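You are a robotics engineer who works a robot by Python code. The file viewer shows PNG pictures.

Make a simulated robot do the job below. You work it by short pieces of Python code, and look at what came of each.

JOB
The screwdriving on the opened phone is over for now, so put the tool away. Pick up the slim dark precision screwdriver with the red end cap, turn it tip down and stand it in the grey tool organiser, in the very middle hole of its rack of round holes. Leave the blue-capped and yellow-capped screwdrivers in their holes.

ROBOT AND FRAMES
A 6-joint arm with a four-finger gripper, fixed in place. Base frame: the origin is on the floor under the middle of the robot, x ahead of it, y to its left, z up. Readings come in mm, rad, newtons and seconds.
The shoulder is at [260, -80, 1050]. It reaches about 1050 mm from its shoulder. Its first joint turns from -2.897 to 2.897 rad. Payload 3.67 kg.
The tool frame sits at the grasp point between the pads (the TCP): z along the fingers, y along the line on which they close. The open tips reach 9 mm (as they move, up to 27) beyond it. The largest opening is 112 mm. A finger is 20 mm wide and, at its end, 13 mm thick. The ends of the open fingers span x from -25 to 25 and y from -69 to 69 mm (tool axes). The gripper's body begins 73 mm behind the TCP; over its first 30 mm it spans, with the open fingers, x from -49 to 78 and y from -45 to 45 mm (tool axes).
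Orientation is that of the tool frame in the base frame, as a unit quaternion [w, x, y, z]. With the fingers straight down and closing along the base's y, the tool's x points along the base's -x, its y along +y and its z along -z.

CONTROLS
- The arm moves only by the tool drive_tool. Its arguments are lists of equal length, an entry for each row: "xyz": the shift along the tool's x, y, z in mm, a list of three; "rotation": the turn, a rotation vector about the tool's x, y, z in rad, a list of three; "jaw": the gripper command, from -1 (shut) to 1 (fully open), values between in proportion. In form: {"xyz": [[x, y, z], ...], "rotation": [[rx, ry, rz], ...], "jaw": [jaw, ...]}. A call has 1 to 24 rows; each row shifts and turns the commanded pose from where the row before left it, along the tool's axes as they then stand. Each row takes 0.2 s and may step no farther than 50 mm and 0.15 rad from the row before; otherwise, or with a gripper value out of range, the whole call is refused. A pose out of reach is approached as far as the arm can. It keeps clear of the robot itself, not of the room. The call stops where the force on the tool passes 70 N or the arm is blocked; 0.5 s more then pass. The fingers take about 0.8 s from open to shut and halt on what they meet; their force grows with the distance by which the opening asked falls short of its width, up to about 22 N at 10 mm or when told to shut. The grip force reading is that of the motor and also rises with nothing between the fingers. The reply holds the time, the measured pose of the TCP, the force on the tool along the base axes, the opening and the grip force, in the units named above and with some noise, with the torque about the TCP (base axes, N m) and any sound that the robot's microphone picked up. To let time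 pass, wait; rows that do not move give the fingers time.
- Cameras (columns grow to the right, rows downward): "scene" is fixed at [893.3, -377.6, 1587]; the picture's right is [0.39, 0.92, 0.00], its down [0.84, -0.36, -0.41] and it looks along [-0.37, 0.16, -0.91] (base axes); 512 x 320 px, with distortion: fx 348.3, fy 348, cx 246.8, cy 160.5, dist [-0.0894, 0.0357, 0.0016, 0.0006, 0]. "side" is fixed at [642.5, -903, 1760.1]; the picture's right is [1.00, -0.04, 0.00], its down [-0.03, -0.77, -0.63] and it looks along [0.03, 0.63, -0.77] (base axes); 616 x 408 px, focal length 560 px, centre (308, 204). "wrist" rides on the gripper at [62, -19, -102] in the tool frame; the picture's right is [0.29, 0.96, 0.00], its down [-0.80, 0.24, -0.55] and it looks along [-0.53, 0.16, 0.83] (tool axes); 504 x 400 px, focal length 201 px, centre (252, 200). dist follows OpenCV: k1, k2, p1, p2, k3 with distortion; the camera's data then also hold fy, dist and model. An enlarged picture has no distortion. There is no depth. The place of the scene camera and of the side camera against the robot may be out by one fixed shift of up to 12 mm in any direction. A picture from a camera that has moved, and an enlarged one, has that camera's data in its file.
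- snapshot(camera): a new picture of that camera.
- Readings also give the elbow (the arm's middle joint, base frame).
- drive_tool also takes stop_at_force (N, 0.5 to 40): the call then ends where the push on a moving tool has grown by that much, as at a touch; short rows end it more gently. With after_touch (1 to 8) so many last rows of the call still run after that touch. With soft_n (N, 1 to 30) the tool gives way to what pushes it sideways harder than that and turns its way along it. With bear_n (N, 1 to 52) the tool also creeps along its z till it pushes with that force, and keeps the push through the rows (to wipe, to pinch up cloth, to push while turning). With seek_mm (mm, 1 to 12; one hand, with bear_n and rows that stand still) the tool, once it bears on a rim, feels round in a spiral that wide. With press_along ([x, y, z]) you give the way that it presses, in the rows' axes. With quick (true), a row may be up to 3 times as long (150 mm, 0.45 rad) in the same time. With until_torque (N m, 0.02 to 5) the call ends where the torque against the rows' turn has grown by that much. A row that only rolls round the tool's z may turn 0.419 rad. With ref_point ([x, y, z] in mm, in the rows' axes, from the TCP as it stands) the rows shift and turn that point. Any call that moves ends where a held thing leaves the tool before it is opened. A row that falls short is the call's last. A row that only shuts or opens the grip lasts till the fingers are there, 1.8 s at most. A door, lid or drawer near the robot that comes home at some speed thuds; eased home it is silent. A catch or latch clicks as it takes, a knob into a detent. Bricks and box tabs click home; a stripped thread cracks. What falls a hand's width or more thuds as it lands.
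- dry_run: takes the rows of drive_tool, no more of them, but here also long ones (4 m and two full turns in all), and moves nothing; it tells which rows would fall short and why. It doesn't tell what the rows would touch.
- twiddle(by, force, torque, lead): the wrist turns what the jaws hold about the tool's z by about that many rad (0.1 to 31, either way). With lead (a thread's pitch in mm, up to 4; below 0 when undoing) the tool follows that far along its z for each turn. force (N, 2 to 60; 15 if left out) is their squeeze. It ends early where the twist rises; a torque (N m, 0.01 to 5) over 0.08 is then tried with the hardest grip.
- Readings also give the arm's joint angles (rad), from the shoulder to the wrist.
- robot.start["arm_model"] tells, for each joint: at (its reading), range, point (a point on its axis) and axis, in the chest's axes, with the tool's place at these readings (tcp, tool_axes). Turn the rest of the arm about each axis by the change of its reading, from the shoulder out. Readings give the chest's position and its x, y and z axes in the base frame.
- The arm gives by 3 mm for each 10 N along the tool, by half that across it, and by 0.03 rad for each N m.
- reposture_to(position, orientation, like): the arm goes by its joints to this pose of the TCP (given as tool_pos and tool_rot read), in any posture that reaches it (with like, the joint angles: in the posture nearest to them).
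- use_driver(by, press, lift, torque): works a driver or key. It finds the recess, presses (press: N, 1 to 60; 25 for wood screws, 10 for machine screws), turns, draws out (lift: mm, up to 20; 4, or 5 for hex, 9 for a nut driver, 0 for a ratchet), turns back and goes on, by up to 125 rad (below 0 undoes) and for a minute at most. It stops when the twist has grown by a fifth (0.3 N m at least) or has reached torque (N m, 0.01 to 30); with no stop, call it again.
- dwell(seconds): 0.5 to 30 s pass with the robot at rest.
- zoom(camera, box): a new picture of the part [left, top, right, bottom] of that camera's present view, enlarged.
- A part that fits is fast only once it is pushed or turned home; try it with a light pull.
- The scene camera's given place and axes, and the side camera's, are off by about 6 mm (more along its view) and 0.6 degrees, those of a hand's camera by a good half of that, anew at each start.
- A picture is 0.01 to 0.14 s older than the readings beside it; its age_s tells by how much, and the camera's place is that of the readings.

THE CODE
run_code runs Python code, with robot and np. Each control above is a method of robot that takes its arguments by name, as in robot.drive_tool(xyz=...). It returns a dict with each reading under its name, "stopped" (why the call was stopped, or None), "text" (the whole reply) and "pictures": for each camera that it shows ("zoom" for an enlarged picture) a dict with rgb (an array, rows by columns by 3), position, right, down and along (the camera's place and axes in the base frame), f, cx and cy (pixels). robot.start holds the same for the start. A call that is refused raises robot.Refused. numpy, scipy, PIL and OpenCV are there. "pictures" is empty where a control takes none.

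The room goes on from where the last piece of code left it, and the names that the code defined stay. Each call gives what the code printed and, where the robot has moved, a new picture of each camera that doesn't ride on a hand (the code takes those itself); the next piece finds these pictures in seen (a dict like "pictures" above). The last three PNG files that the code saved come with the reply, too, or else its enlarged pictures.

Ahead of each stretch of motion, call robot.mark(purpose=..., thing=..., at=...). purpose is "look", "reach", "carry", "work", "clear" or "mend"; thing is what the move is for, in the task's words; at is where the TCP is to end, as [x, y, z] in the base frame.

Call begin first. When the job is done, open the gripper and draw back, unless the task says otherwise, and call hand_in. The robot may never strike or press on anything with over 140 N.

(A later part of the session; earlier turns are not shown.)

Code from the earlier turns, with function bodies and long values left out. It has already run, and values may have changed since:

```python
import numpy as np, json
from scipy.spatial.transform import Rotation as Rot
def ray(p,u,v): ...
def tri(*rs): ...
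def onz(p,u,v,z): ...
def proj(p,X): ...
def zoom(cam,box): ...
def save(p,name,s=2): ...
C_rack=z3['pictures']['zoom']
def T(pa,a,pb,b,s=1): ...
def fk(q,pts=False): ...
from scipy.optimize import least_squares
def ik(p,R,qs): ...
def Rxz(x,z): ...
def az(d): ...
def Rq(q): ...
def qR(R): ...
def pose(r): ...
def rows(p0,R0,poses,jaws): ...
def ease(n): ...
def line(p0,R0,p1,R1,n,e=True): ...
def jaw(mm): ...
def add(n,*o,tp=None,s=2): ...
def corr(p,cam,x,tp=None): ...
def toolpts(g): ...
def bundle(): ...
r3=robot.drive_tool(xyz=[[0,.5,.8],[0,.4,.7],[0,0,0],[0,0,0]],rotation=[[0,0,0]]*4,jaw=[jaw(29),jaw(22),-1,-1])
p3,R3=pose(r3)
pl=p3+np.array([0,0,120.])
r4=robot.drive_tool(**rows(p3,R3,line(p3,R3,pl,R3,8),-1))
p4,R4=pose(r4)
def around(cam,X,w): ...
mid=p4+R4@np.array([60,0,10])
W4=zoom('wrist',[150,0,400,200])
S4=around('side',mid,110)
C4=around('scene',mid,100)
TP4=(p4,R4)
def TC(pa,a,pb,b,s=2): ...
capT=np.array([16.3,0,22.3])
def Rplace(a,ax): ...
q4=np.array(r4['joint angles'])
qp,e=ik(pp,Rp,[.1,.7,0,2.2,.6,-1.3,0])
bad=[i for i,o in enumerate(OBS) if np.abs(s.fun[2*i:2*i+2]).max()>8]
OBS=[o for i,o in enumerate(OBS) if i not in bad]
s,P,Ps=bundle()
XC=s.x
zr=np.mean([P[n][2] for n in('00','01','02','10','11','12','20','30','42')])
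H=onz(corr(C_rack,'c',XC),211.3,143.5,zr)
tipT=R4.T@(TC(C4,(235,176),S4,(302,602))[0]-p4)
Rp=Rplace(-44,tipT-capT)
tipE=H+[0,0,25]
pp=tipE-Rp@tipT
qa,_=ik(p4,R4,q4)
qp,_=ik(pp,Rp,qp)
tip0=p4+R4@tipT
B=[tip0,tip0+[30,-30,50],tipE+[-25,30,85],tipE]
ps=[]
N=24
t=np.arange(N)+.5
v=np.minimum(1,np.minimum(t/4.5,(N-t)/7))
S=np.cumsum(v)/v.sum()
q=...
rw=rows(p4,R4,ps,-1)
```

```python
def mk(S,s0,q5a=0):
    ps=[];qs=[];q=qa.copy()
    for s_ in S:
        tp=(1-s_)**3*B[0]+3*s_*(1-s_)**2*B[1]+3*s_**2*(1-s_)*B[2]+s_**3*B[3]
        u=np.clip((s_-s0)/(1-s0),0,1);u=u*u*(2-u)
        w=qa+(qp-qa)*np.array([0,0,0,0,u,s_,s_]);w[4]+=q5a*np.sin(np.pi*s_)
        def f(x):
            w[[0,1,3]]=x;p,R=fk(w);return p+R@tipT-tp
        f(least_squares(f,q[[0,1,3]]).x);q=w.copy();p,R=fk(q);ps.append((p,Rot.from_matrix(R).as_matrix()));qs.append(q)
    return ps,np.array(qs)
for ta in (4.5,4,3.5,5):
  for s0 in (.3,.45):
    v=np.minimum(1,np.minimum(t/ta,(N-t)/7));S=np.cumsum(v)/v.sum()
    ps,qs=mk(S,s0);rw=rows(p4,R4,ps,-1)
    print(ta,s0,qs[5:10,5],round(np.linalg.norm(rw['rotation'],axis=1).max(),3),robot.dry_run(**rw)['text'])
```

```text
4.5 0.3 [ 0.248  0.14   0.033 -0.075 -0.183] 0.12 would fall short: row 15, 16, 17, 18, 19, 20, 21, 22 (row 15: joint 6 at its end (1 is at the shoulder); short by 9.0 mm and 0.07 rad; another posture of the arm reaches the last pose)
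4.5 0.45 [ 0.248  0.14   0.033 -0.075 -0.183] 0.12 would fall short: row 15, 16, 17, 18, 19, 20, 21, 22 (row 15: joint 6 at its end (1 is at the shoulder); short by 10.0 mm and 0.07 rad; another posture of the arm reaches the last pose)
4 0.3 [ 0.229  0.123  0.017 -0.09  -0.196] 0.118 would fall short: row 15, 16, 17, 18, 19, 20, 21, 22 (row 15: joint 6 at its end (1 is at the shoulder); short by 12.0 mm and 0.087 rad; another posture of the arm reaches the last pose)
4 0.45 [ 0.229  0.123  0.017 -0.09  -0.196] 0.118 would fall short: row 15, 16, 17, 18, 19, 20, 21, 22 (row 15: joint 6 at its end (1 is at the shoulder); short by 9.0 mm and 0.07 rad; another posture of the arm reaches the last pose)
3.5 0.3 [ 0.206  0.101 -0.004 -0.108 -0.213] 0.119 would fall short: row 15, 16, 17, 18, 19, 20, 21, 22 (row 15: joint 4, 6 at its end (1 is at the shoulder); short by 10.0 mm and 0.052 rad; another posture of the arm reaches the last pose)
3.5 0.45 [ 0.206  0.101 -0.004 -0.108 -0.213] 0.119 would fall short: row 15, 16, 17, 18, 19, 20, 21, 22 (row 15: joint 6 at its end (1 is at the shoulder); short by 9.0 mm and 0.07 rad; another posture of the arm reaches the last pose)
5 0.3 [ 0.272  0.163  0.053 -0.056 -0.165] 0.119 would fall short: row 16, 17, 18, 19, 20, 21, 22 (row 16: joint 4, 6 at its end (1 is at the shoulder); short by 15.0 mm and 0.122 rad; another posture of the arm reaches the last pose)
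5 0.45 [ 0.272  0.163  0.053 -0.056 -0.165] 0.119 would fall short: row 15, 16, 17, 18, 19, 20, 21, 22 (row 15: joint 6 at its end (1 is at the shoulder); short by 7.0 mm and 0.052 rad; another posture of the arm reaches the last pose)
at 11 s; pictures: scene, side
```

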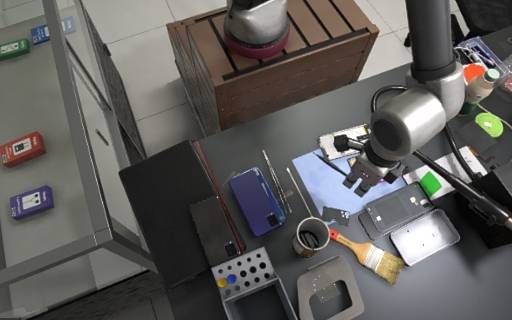

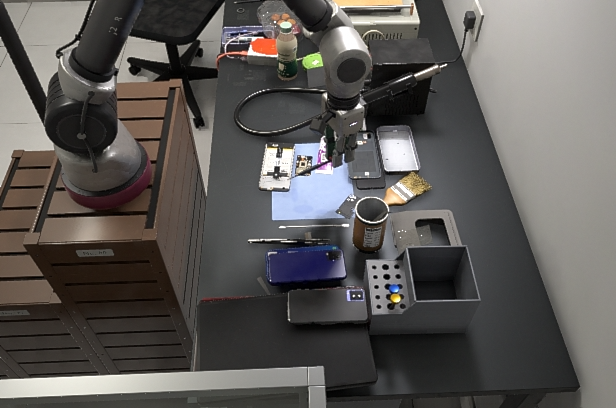

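```python
v=np.minimum(1,np.minimum(t/4.5,(N-t)/7));S=np.cumsum(v)/v.sum();ps,qs=mk(S,.3)
body=np.array([tipT,(tipT+capT)/2]+[[x,y,27] for x in(-25,25) for y in(-22,22)]+[[x,y,z] for x,z in((98,-100),(85,-78),(95,-135)) for y in(-45,3)]+[[x,y,z] for x in(-49,32) for y in(-45,45) for z in(-73,-140)])
def dcan(X):
    dr=np.maximum(0,np.linalg.norm(X[:,:2]-P['can'][:2],axis=1)-36);dz=np.maximum(0,X[:,2]-858)
    return min(np.hypot(dr,dz).min(),np.linalg.norm(X-[847,-219,880],axis=1).min())
for k in (11,12,13,14):
  for up in (0,20):
    qe,_=ik(ps[k][0]+[0,0,up],ps[k][1],qs[k]);dm=[];tz=[]
    for s_ in np.linspace(0,1,21):
        p,R=fk(qa+s_*(qe-qa));X=p+body@R.T;dm.append(dcan(X));tz.append(X[0])
    tz=np.array(tz);print(k,up,qe.round(2),round(min(dm)),tz[tz[:,2].argmin()].round(),tz[-1].round())
```

```text
11 0 [ 0.15  0.19  0.    2.36  0.12 -0.4  -0.22] 46 [ 682. -146.  858.] [ 743. -249.  913.]
11 20 [ 0.15  0.15  0.    2.34  0.15 -0.33 -0.24] 53 [ 670. -135.  865.] [ 743. -249.  933.]
12 0 [ 0.17  0.22  0.    2.36  0.18 -0.51 -0.21] 39 [ 688. -145.  851.] [ 756. -266.  911.]
12 20 [ 0.17  0.17  0.    2.34  0.2  -0.44 -0.24] 47 [ 681. -139.  859.] [ 756. -266.  931.]
13 0 [ 0.19  0.26  0.    2.36  0.24 -0.61 -0.21] 28 [ 704. -149.  844.] [ 768. -283.  908.]
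13 20 [ 0.19  0.21  0.    2.34  0.27 -0.55 -0.24] 34 [ 696. -142.  853.] [ 768. -283.  928.]
14 0 [ 0.19  0.3   0.    2.35  0.31 -0.72 -0.2 ] 16 [ 713. -146.  836.] [ 780. -299.  904.]
14 20 [ 0.19  0.26  0.    2.33  0.34 -0.66 -0.23] 19 [ 704. -139.  845.] [ 780. -299.  924.]
at 11 s; pictures: none, as the robot has not moved
```

```python
robot.mark(purpose='carry',thing='precision screwdriver with the red end cap, tip down over the middle hole of the organiser',at=pp.tolist())
r5=robot.reposture_to(position=ps[11][0].tolist(),orientation=qR(ps[11][1]),like=qs[11].tolist());print(r5['text'])
p5,R5=pose(r5)
if r5['stopped'] is None and r5['joint angles'][5]<-.25 and r5['finger_gap']>15:
    t5=p5+R5@tipT;Bz=[t5,tipE+[-12,15,58],tipE];w=Rot.from_matrix(Rp@R5.T).as_rotvec();pz=[]
    for s_ in ease(14):
        R=Rot.from_rotvec(w*s_).as_matrix()@R5;tp=(1-s_)**2*Bz[0]+2*s_*(1-s_)*Bz[1]+s_**2*Bz[2];pz.append((tp-R@tipT,R))
    cl=min(dcan(p+body@R.T) for p,R in pz);rw=rows(p5,R5,pz,-1)
    d=robot.dry_run(**rw)['text'];print(d,cl,np.linalg.norm(rw['rotation'],axis=1).max())
    if 'every row' in d and cl>30:
        r6=robot.drive_tool(**rw);print(r6['text'],pp,qR(Rp))
        p6,R6=pose(r6)
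        S6=around('side',H+[0,0,60],130);C6=around('scene',H+[0,0,40],85);W6=robot.snapshot(camera='wrist')['pictures']['wrist']
        save(W6,'a.png');save(S6,'b.png');save(C6,'c.png')
```

```text
time_s: 12.7
tool_pos: [793.3, -243.3, 1035.7]
tool_rot: [0.466, 0.029, 0.88, -0.083]
wrist_force: [-0.8, 0.2, -1.3]
wrist_torque: [0.02, 0.02, 0.01]
finger_gap: 18.0
gripper_force: 21.6
joint angles: [0.152, 0.18, 0.0, 2.365, 0.126, -0.391, -0.229]
elbow: [373.2, -97.8, 1463.8]
chest position: [261.7, -0.7, 1049.5]
chest axes: [[1.0, -0.0001, -0.0014], [0.0001, 1.0, 0.0006], [0.0014, -0.0006, 1.0]]
every row is in reach 77.54535036277483 0.08618507759467413
time_s: 16.1
tool_pos: [809.0, -344.4, 981.5]
tool_rot: [0.638, 0.27, 0.672, -0.26]
wrist_force: [-0.6, 0.1, 0.4]
wrist_torque: [0.02, -0.02, -0.02]
finger_gap: 18.0
gripper_force: 21.9
joint angles: [0.119, 0.665, 0.0, 2.217, 0.674, -1.316, -0.166]
elbow: [551.3, -114.3, 1360.0]
joints allow a turn about the tool's z of: [3.142, -2.793]
chest position: [261.9, -0.7, 1049.4]
chest axes: [[1.0, 0.0, -0.0016], [0.0, 1.0, 0.0007], [0.0016, -0.0007, 1.0]] [ 810.25  -344.181  983.155] [0.6382013505312637, 0.2686654224909395, 0.6726768477773162, -0.2608136986475396]
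at 16 s; pictures: scene, side, a.png, b.png, c.png
```

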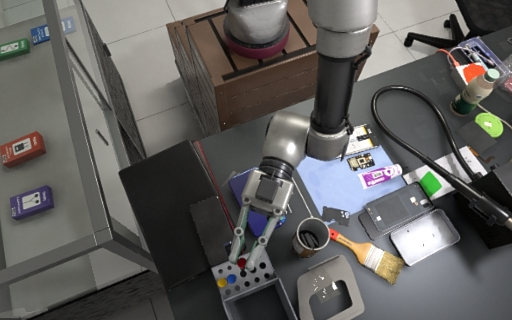

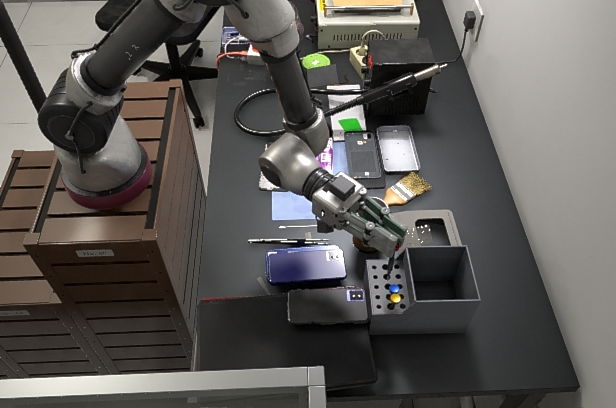

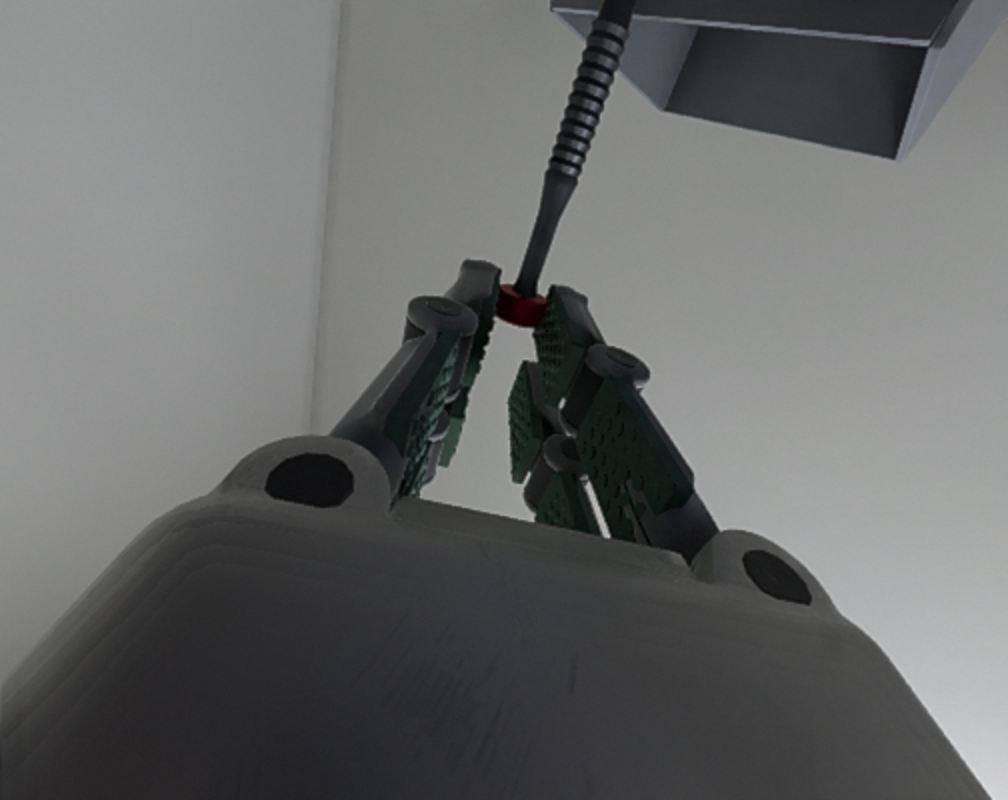

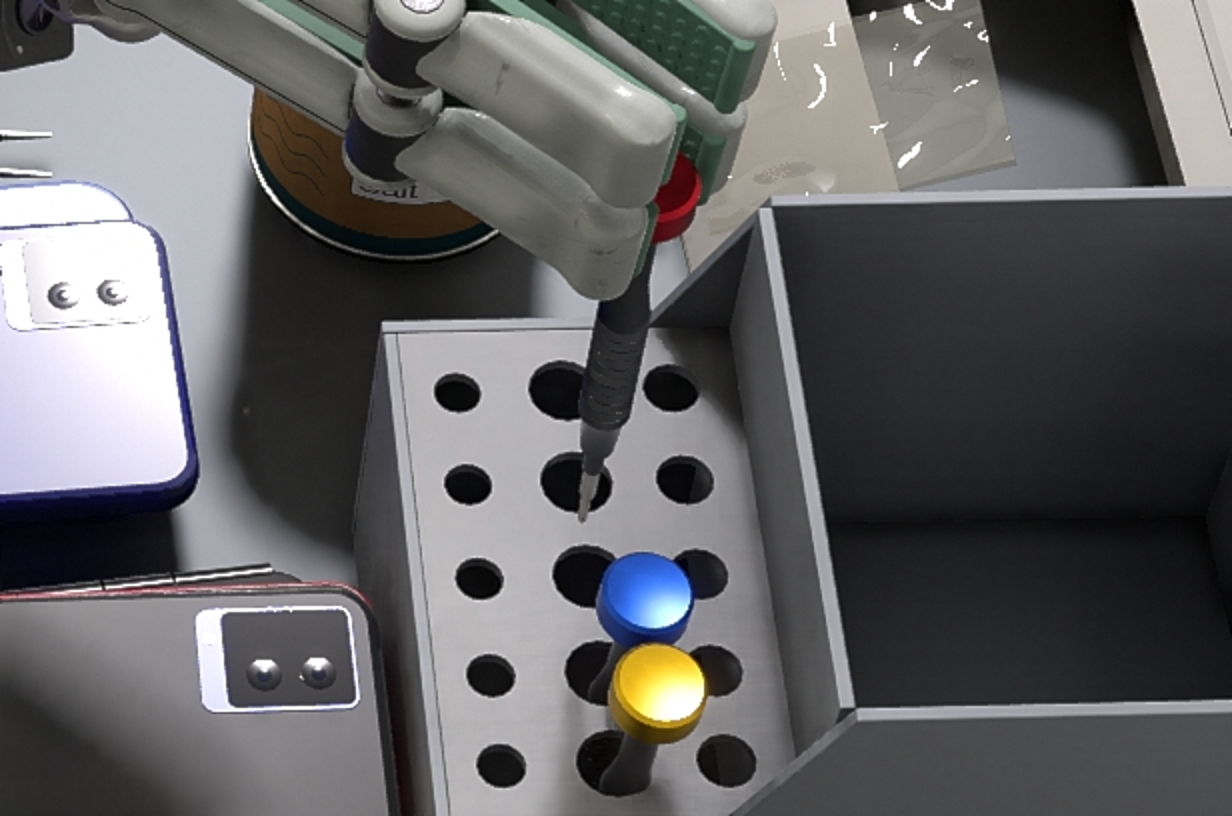

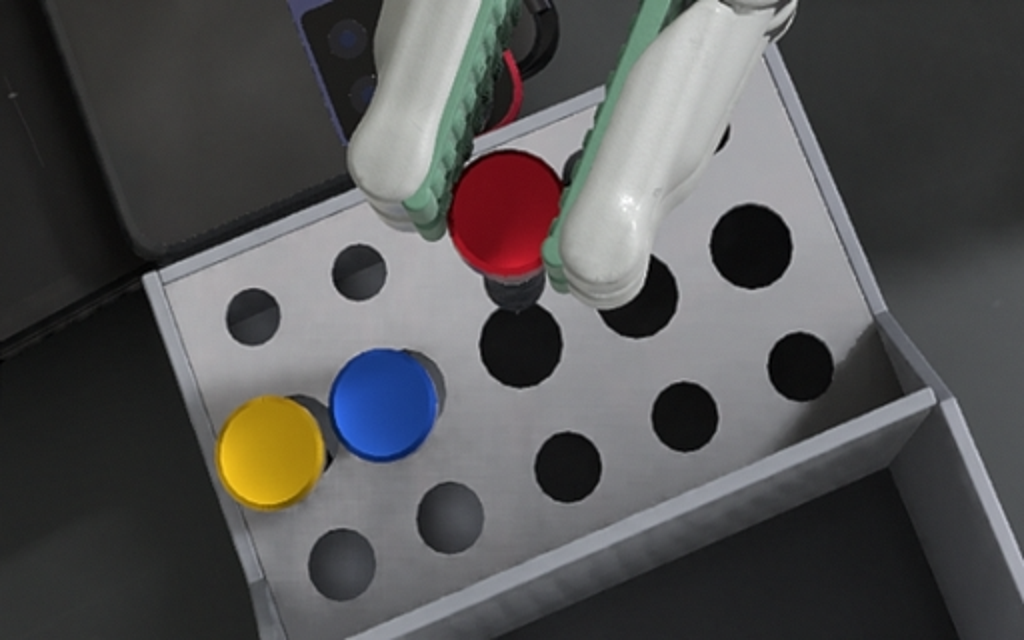

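```python
c6=corr(C6,'c',XC);s6=corr(S6,'s',XC)
for n,a,b in [('01',(751,246),(563,390)),('21',(521,346),(588,576)),('30',(359,272),(491,675)),('40',(253,317),(501,765)),('02',(800,367),(671,387)),('12',(685,416),(684,479)),('42',(342,565),(726,760))]: print(n,*TC(C6,a,S6,b))
H=TC(C6,(521,346),S6,(588,576))[0]
tipW=p6+R6@tipT;capW=p6+R6@capT;print('pred',tipW,capW)
print('tip side',onz(s6,582/2,521/2,tipW[2]),'cap top scene',onz(c6,509/2,212/2,capW[2]+4))
print('cap top tri',*TC(C6,(509,212),S6,(652,188)))
print('rib',onz(c6,515/2,281/2,tipW[2]+42),onz(s6,604/2,412/2,tipW[2]+42),TC(C6,(515,281),S6,(604,412)))
W6z=zoom('wrist',[150,0,400,200])
save((W6z['rgb']*.5+W4['rgb']*.5).astype('uint8'),'a.png')
save(around('side',p6+R6@[70,0,-100],150),'b.png')
print('black phone',*TC(C6,(348,39),S6,(263,674)))
for uv in [(0,590),(360,585),(270,566)]: print(onz(s6,uv[0]/2,uv[1]/2,800),onz(s6,uv[0]/2,uv[1]/2,770))
print('blue phone',P['bluephone'],onz(s6,60,495/2,773))
print((p6+[0,0,-103]+body@R6.T).round())
```

```text
01 [ 826.585 -314.722  828.02 ] [0.07, 0.07]
21 [ 825.922 -358.757  827.561] [0.23, 0.23]
30 [ 803.371 -380.381  827.854] [0.07, 0.07]
40 [ 802.955 -400.373  827.655] [0.04, 0.04]
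02 [ 848.73  -315.326  828.513] [0.02, 0.02]
12 [ 848.222 -337.13   827.958] [0.01, 0.01]
42 [ 847.099 -401.229  827.44 ] [0.06, 0.06]
pred [ 824.559 -359.094  851.536] [ 824.364 -359.381  964.108]
tip side [ 821.704 -360.399  851.536] cap top scene [ 823.403 -357.72   968.108]
cap top tri [ 822.759 -357.597  961.113] [0.35, 0.35]
rib [ 823.571 -357.952  893.536] [ 821.177 -362.108  893.536] (array([ 822.647, -357.658,  886.479]), [0.08, 0.08])
black phone [ 760.881 -366.449  807.477] [0.12, 0.12]
[ 709.398 -339.863  800.   ] [ 711.249 -321.943  770.   ]
[ 783.681 -342.167  800.   ] [ 787.877 -324.32   770.   ]
[ 765.577 -336.774  800.   ] [ 769.202 -318.756  770.   ]
blue phone [ 740.802 -248.712  772.948] [ 738.376 -301.451  773.   ]
[[ 825. -359.  749.]
 [ 824. -359.  805.]
 [ 814. -380.  902.]
 [ 845. -348.  902.]
 [ 812. -378.  852.]
 [ 843. -347.  852.]
 [ 702. -304.  786.]
 [ 735. -270.  786.]
 [ 718. -320.  798.]
 [ 752. -285.  797.]
 [ 677. -280.  791.]
 [ 710. -246.  790.]
 [ 727. -328.  931.]
 [ 679. -281.  935.]
 [ 790. -263.  931.]
 [ 742. -216.  934.]
 [ 724. -325.  850.]
 [ 676. -279.  854.]
 [ 787. -260.  850.]
 [ 739. -214.  853.]]
at 16 s; pictures: a.png, b.png
```

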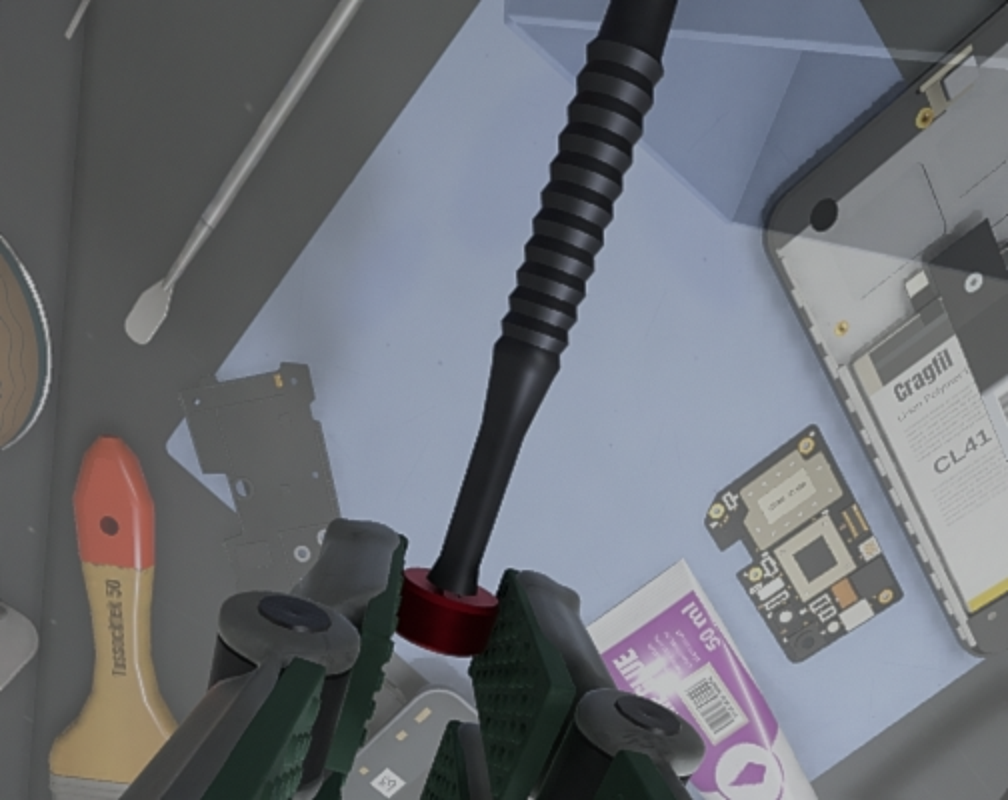

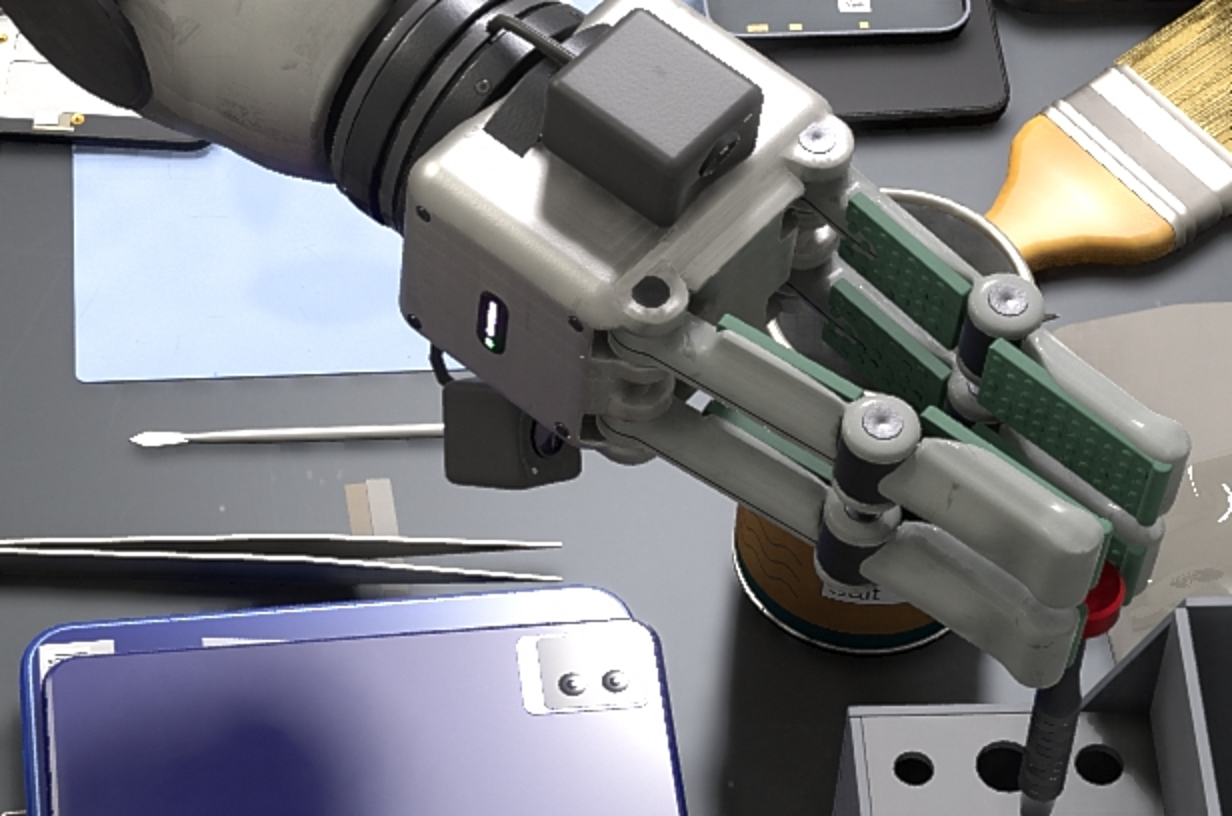

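```python
dxy=np.array([3.1,-1.0]);pz=[(p6+np.r_[dxy*min(1,e*3),-58*e],R6) for e in ease(9)]
robot.mark(purpose='carry',thing='precision screwdriver with the red end cap, into the middle hole of the organiser',at=(p6+np.r_[dxy,-100]).tolist())
r7=robot.drive_tool(**rows(p6,R6,pz,-1));print(r7['text'])
p7,R7=pose(r7)
S7=around('side',H+[0,0,60],130);C7=around('scene',H+[0,0,40],85);W7=zoom('wrist',[180,0,420,190])
save(W7,'a.png');save(S7,'b.png');save(C7,'c.png')
```

```text
time_s: 18.7
tool_pos: [812.4, -344.9, 923.1]
tool_rot: [0.639, 0.269, 0.673, -0.259]
wrist_force: [-0.3, 0.1, 0.0]
wrist_torque: [0.02, -0.01, 0.01]
finger_gap: 18.0
gripper_force: 21.7
joint angles: [0.117, 0.822, 0.0, 2.173, 0.66, -1.405, -0.094]
elbow: [594.7, -117.1, 1310.3]
joints allow a turn about the tool's z of: [2.967, -2.793]
chest position: [262.0, -0.7, 1049.4]
chest axes: [[1.0, 0.0, -0.0017], [0.0, 1.0, 0.0007], [0.0017, -0.0007, 1.0]]
at 19 s; pictures: scene, side, a.png, b.png, c.png
```

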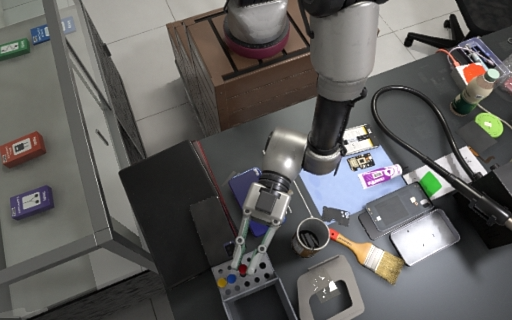

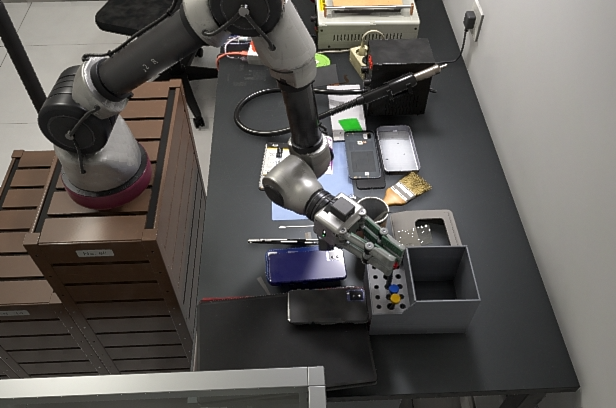

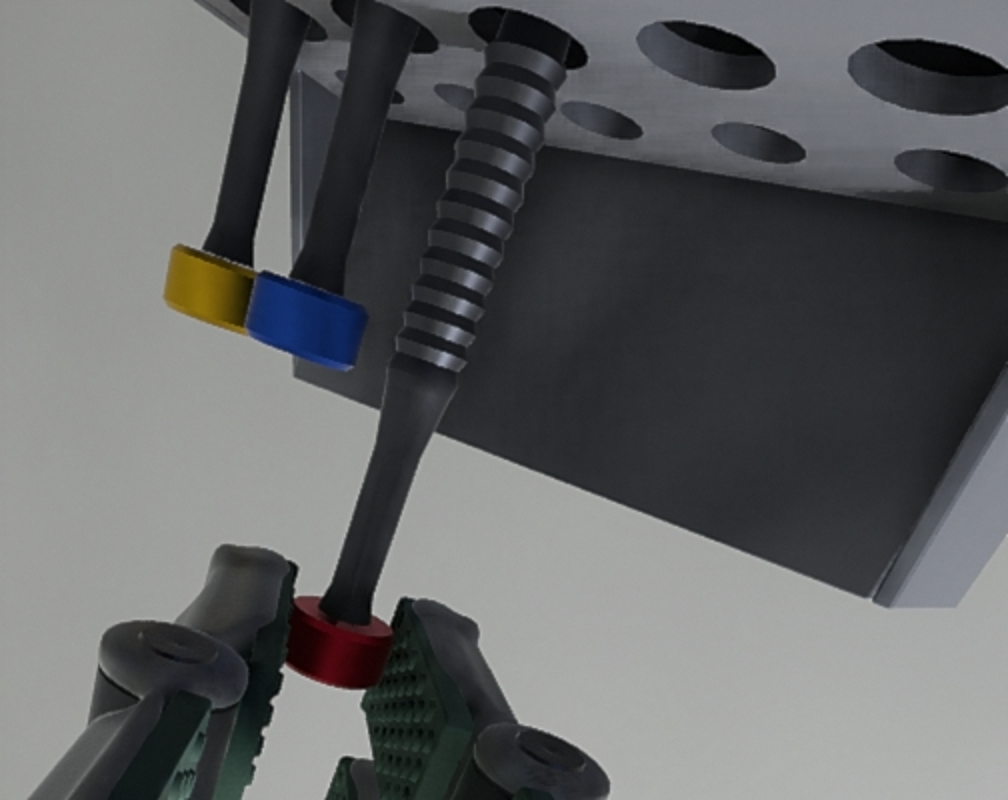

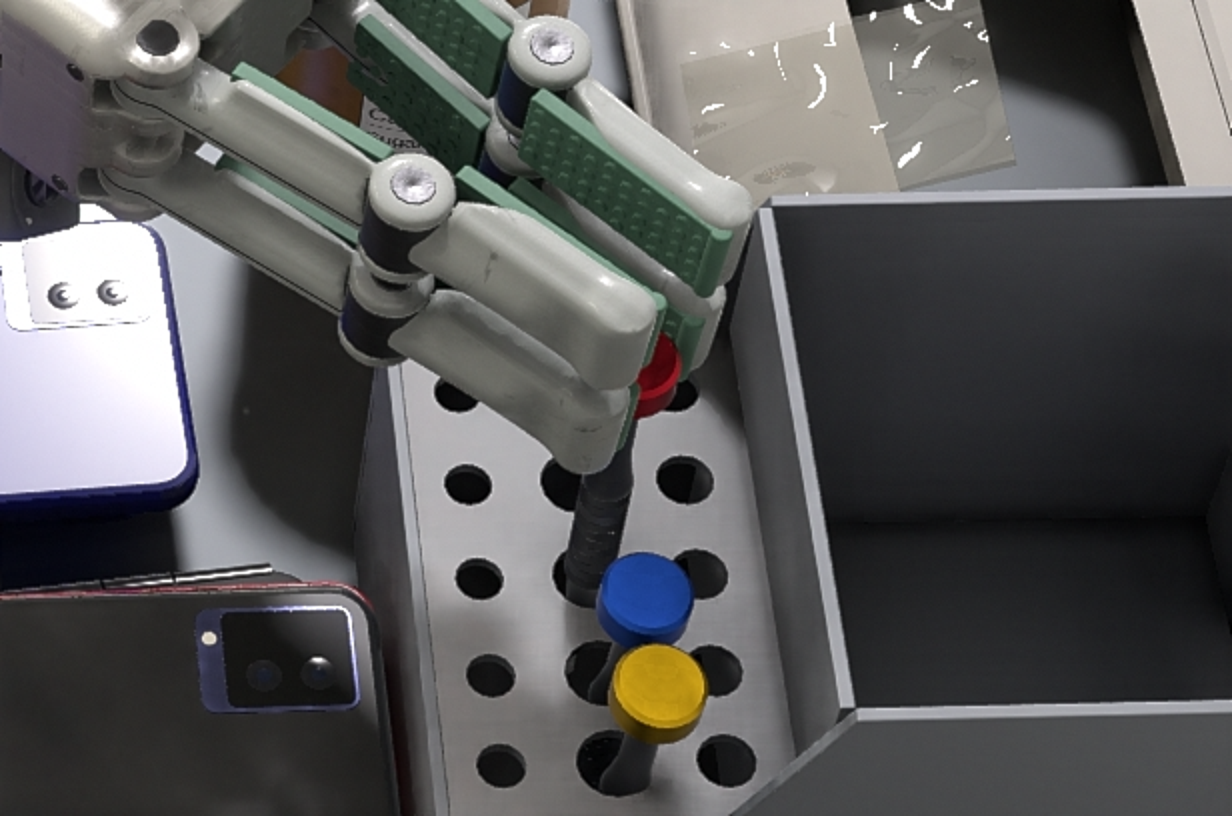

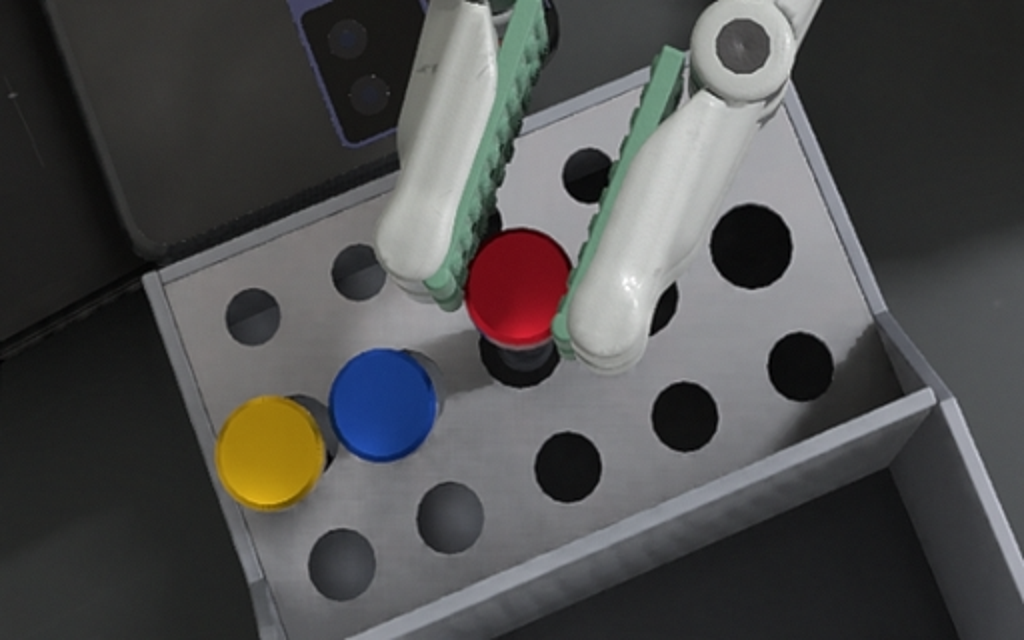

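```python
st=np.cumsum([2.5,4.5,5,5,5,5,4.5,3.5,2.5,1.5,1,1,1,1]);print(st[-1])
pz=[(p7+[0,0,-d],R7) for d in st]
r8=robot.drive_tool(**rows(p7,R7,pz,-1),stop_at_force=3);print(r8['text'],r8['stopped'])
p8,R8=pose(r8)
S8=around('side',H+[-50,20,20],150);C8=around('scene',H+[0,0,40],85);W8=zoom('wrist',[170,60,390,235])
save(W8,'a.png');save(S8,'b.png');save(C8,'c.png')
```

```text
43.0
time_s: 22.1
tool_pos: [812.1, -344.4, 883.6]
tool_rot: [0.639, 0.269, 0.673, -0.259]
wrist_force: [0.3, 0.7, -0.7]
wrist_torque: [0.0, -0.03, 0.01]
finger_gap: 18.0
gripper_force: 21.7
joint angles: [0.115, 0.929, 0.0, 2.14, 0.654, -1.463, -0.051]
elbow: [621.2, -122.7, 1270.6]
joints allow a turn about the tool's z of: [2.967, -2.967]
chest position: [262.0, -0.7, 1049.4]
chest axes: [[1.0, 0.0, -0.0017], [0.0, 1.0, 0.0007], [0.0017, -0.0007, 1.0]]
stopped in row 14: the force on the tool changed by as much as was asked; the commanded pose now lies on the row's line, as far along as the tool got stopped in row 14: the force on the tool changed by as much as was asked; the commanded pose now lies on the row's line, as far along as the tool got
at 22 s; pictures: scene, side, a.png, b.png, c.png
```

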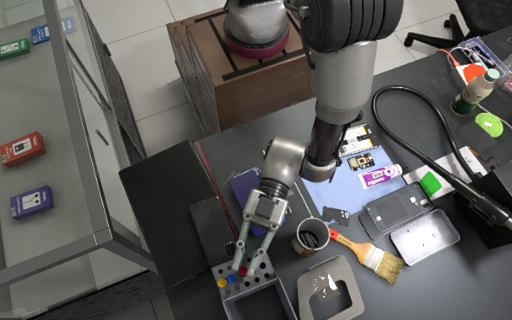

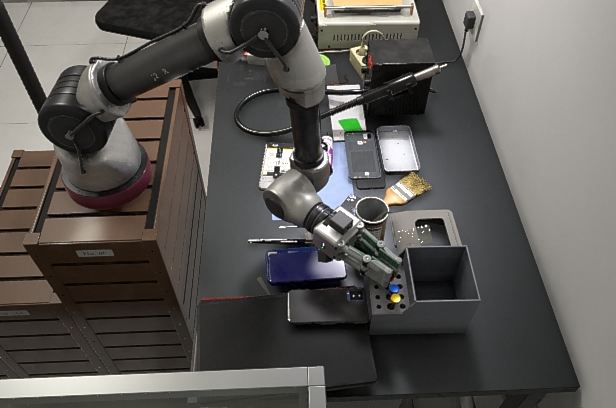

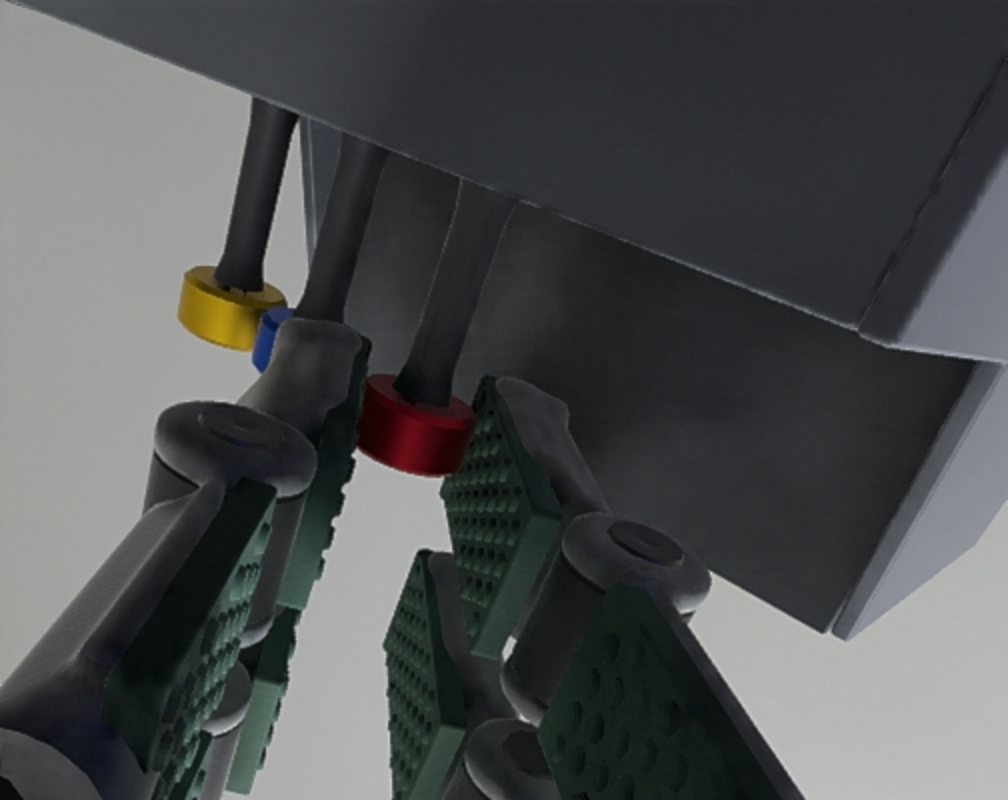

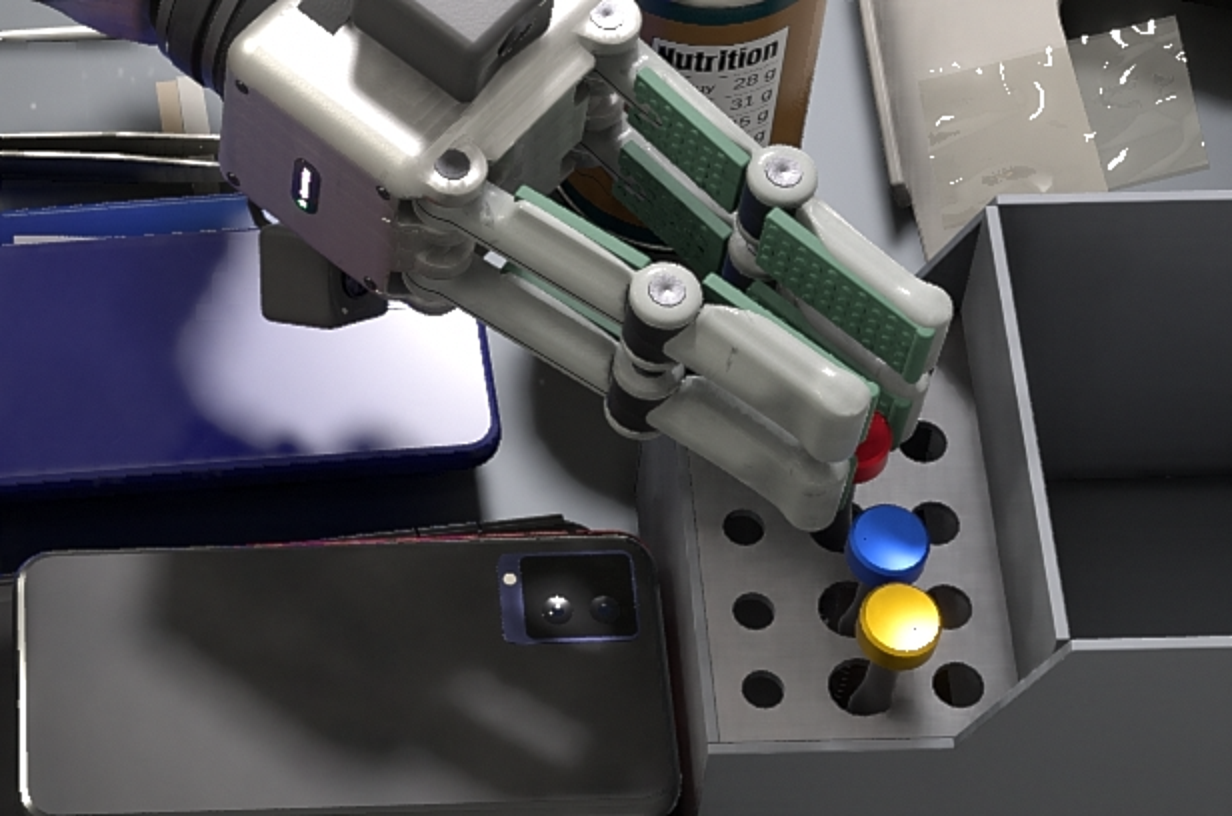

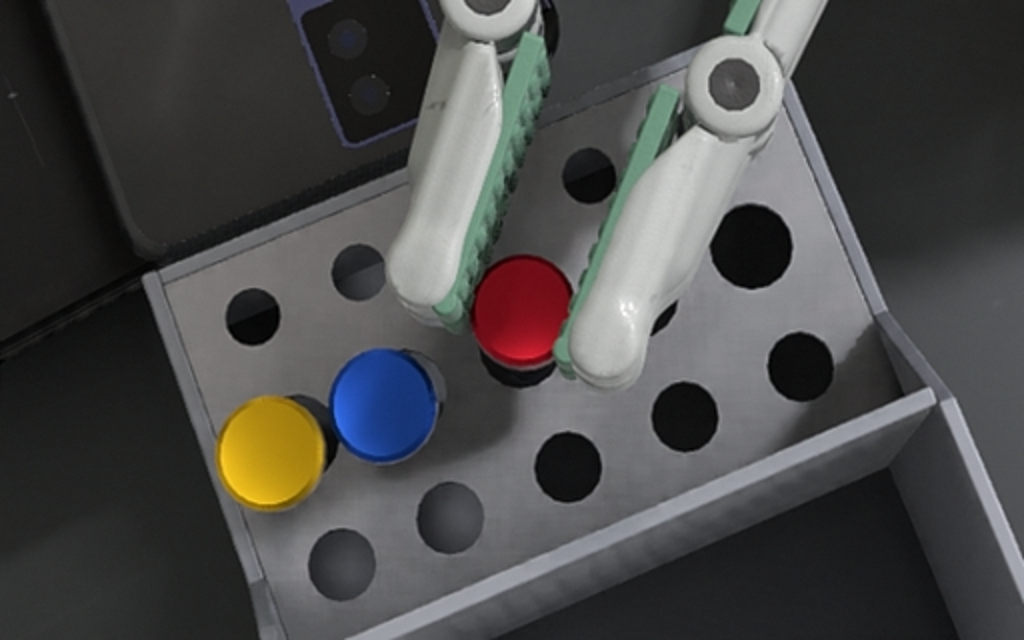

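```python
pe=p8-70*az(-44)+[0,0,130]
Bz=[p8,p8-45*az(-44)+[0,0,30],pe]
pz=[(p8,R8)]*4+[((1-e)**2*Bz[0]+2*e*(1-e)*Bz[1]+e**2*Bz[2],R8) for e in ease(12)]
jw=[jaw(24),jaw(32),jaw(32),jaw(32)]+[jaw(32)]*7+[jaw(m) for m in(48,66,84,100,112)]
rw=rows(p8,R8,pz,jw);d=robot.dry_run(**rw)['text'];print(d)
if 'every row' in d:
    robot.mark(purpose='clear',thing='precision screwdriver with the red end cap, standing in the organiser',at=pe.tolist())
    r9=robot.drive_tool(**rw);print(r9['text'])
    S9=around('side',H+[0,0,30],110);C9=around('scene',H+[0,0,40],85);M9=zoom('side',[270,170,360,230])
    save(S9,'a.png');save(C9,'b.png');save(M9,'c.png')
```

```text
every row is in reach
time_s: 26.5
tool_pos: [763.4, -294.4, 1013.2]
tool_rot: [0.636, 0.271, 0.675, -0.259]
wrist_force: [-0.1, 0.7, 0.7]
wrist_torque: [0.0, -0.01, 0.0]
finger_gap: 111.6
gripper_force: 0.2
joint angles: [0.007, 0.531, 0.0, 2.367, 0.782, -1.339, -0.176]
elbow: [507.8, -79.7, 1395.7]
joints allow a turn about the tool's z of: [3.142, -2.793]
chest position: [261.8, -0.5, 1049.4]
chest axes: [[1.0, 0.0, -0.0015], [0.0, 1.0, 0.0005], [0.0015, -0.0005, 1.0]]
at 27 s; pictures: scene, side, a.png, b.png, c.png
```

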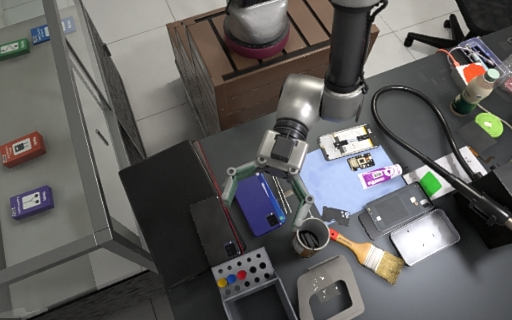

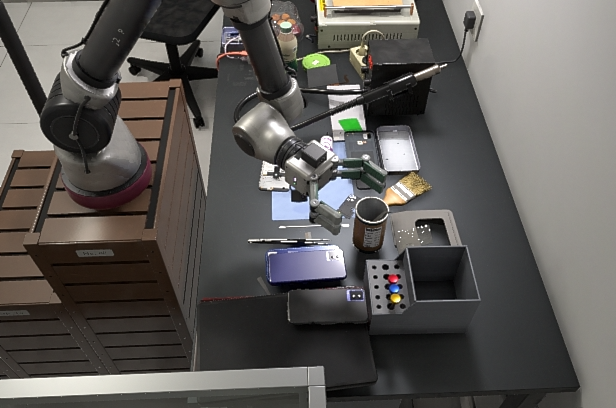

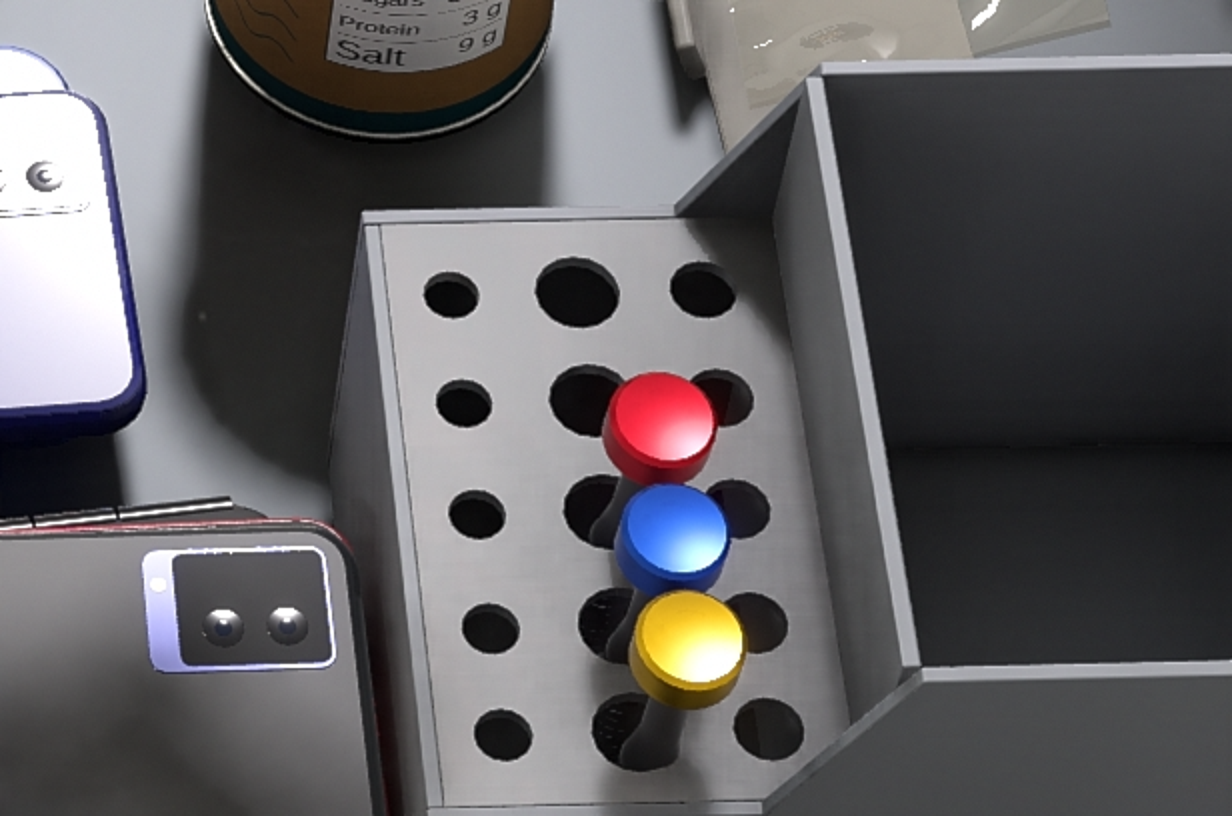

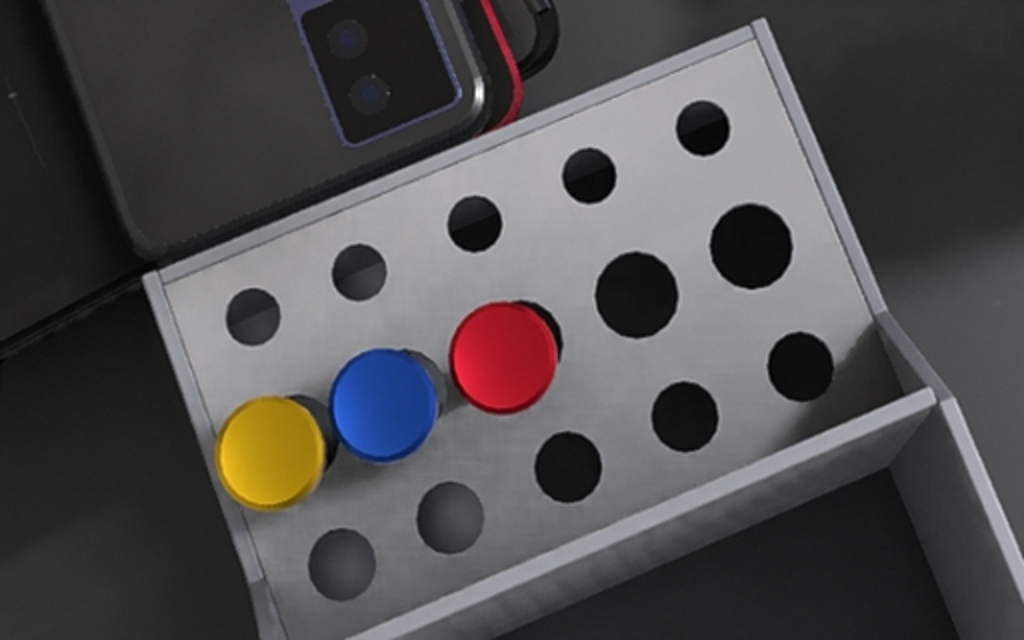

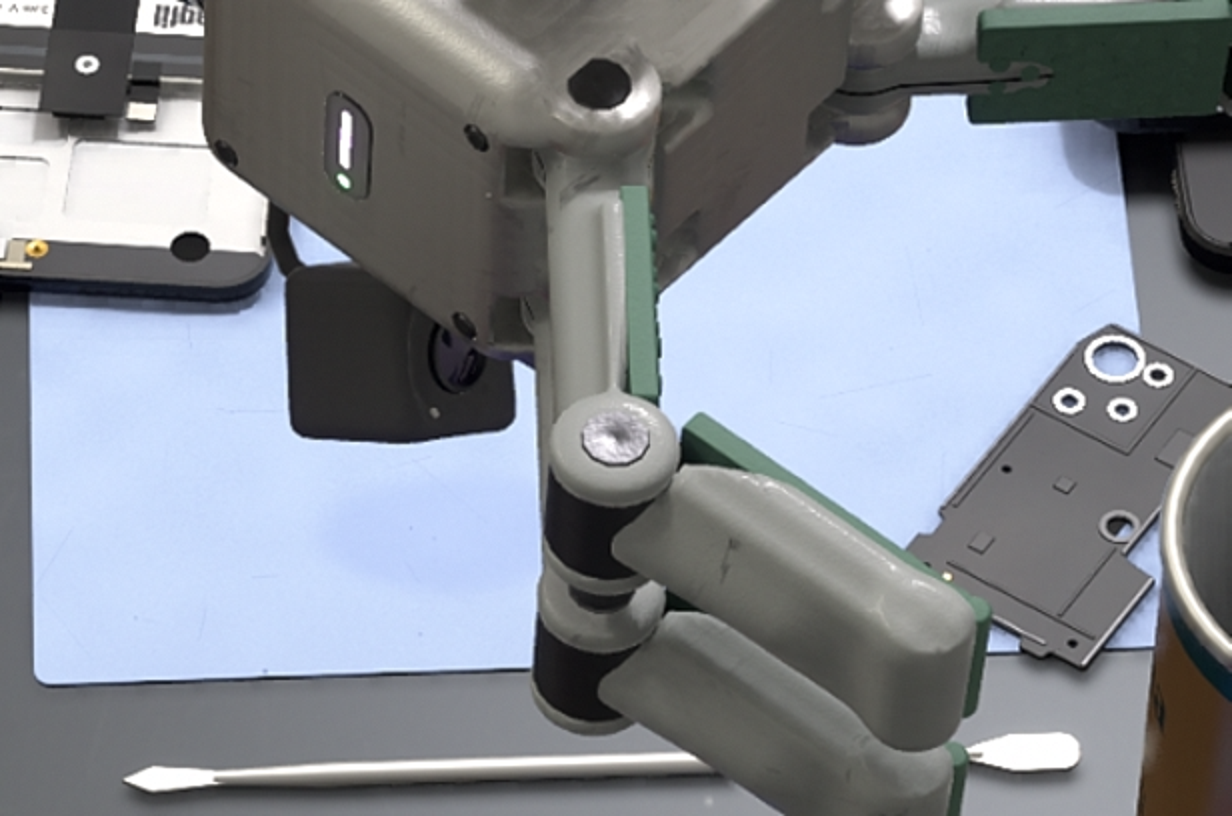

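Request:
hand_in()

```text
Handed in.
```

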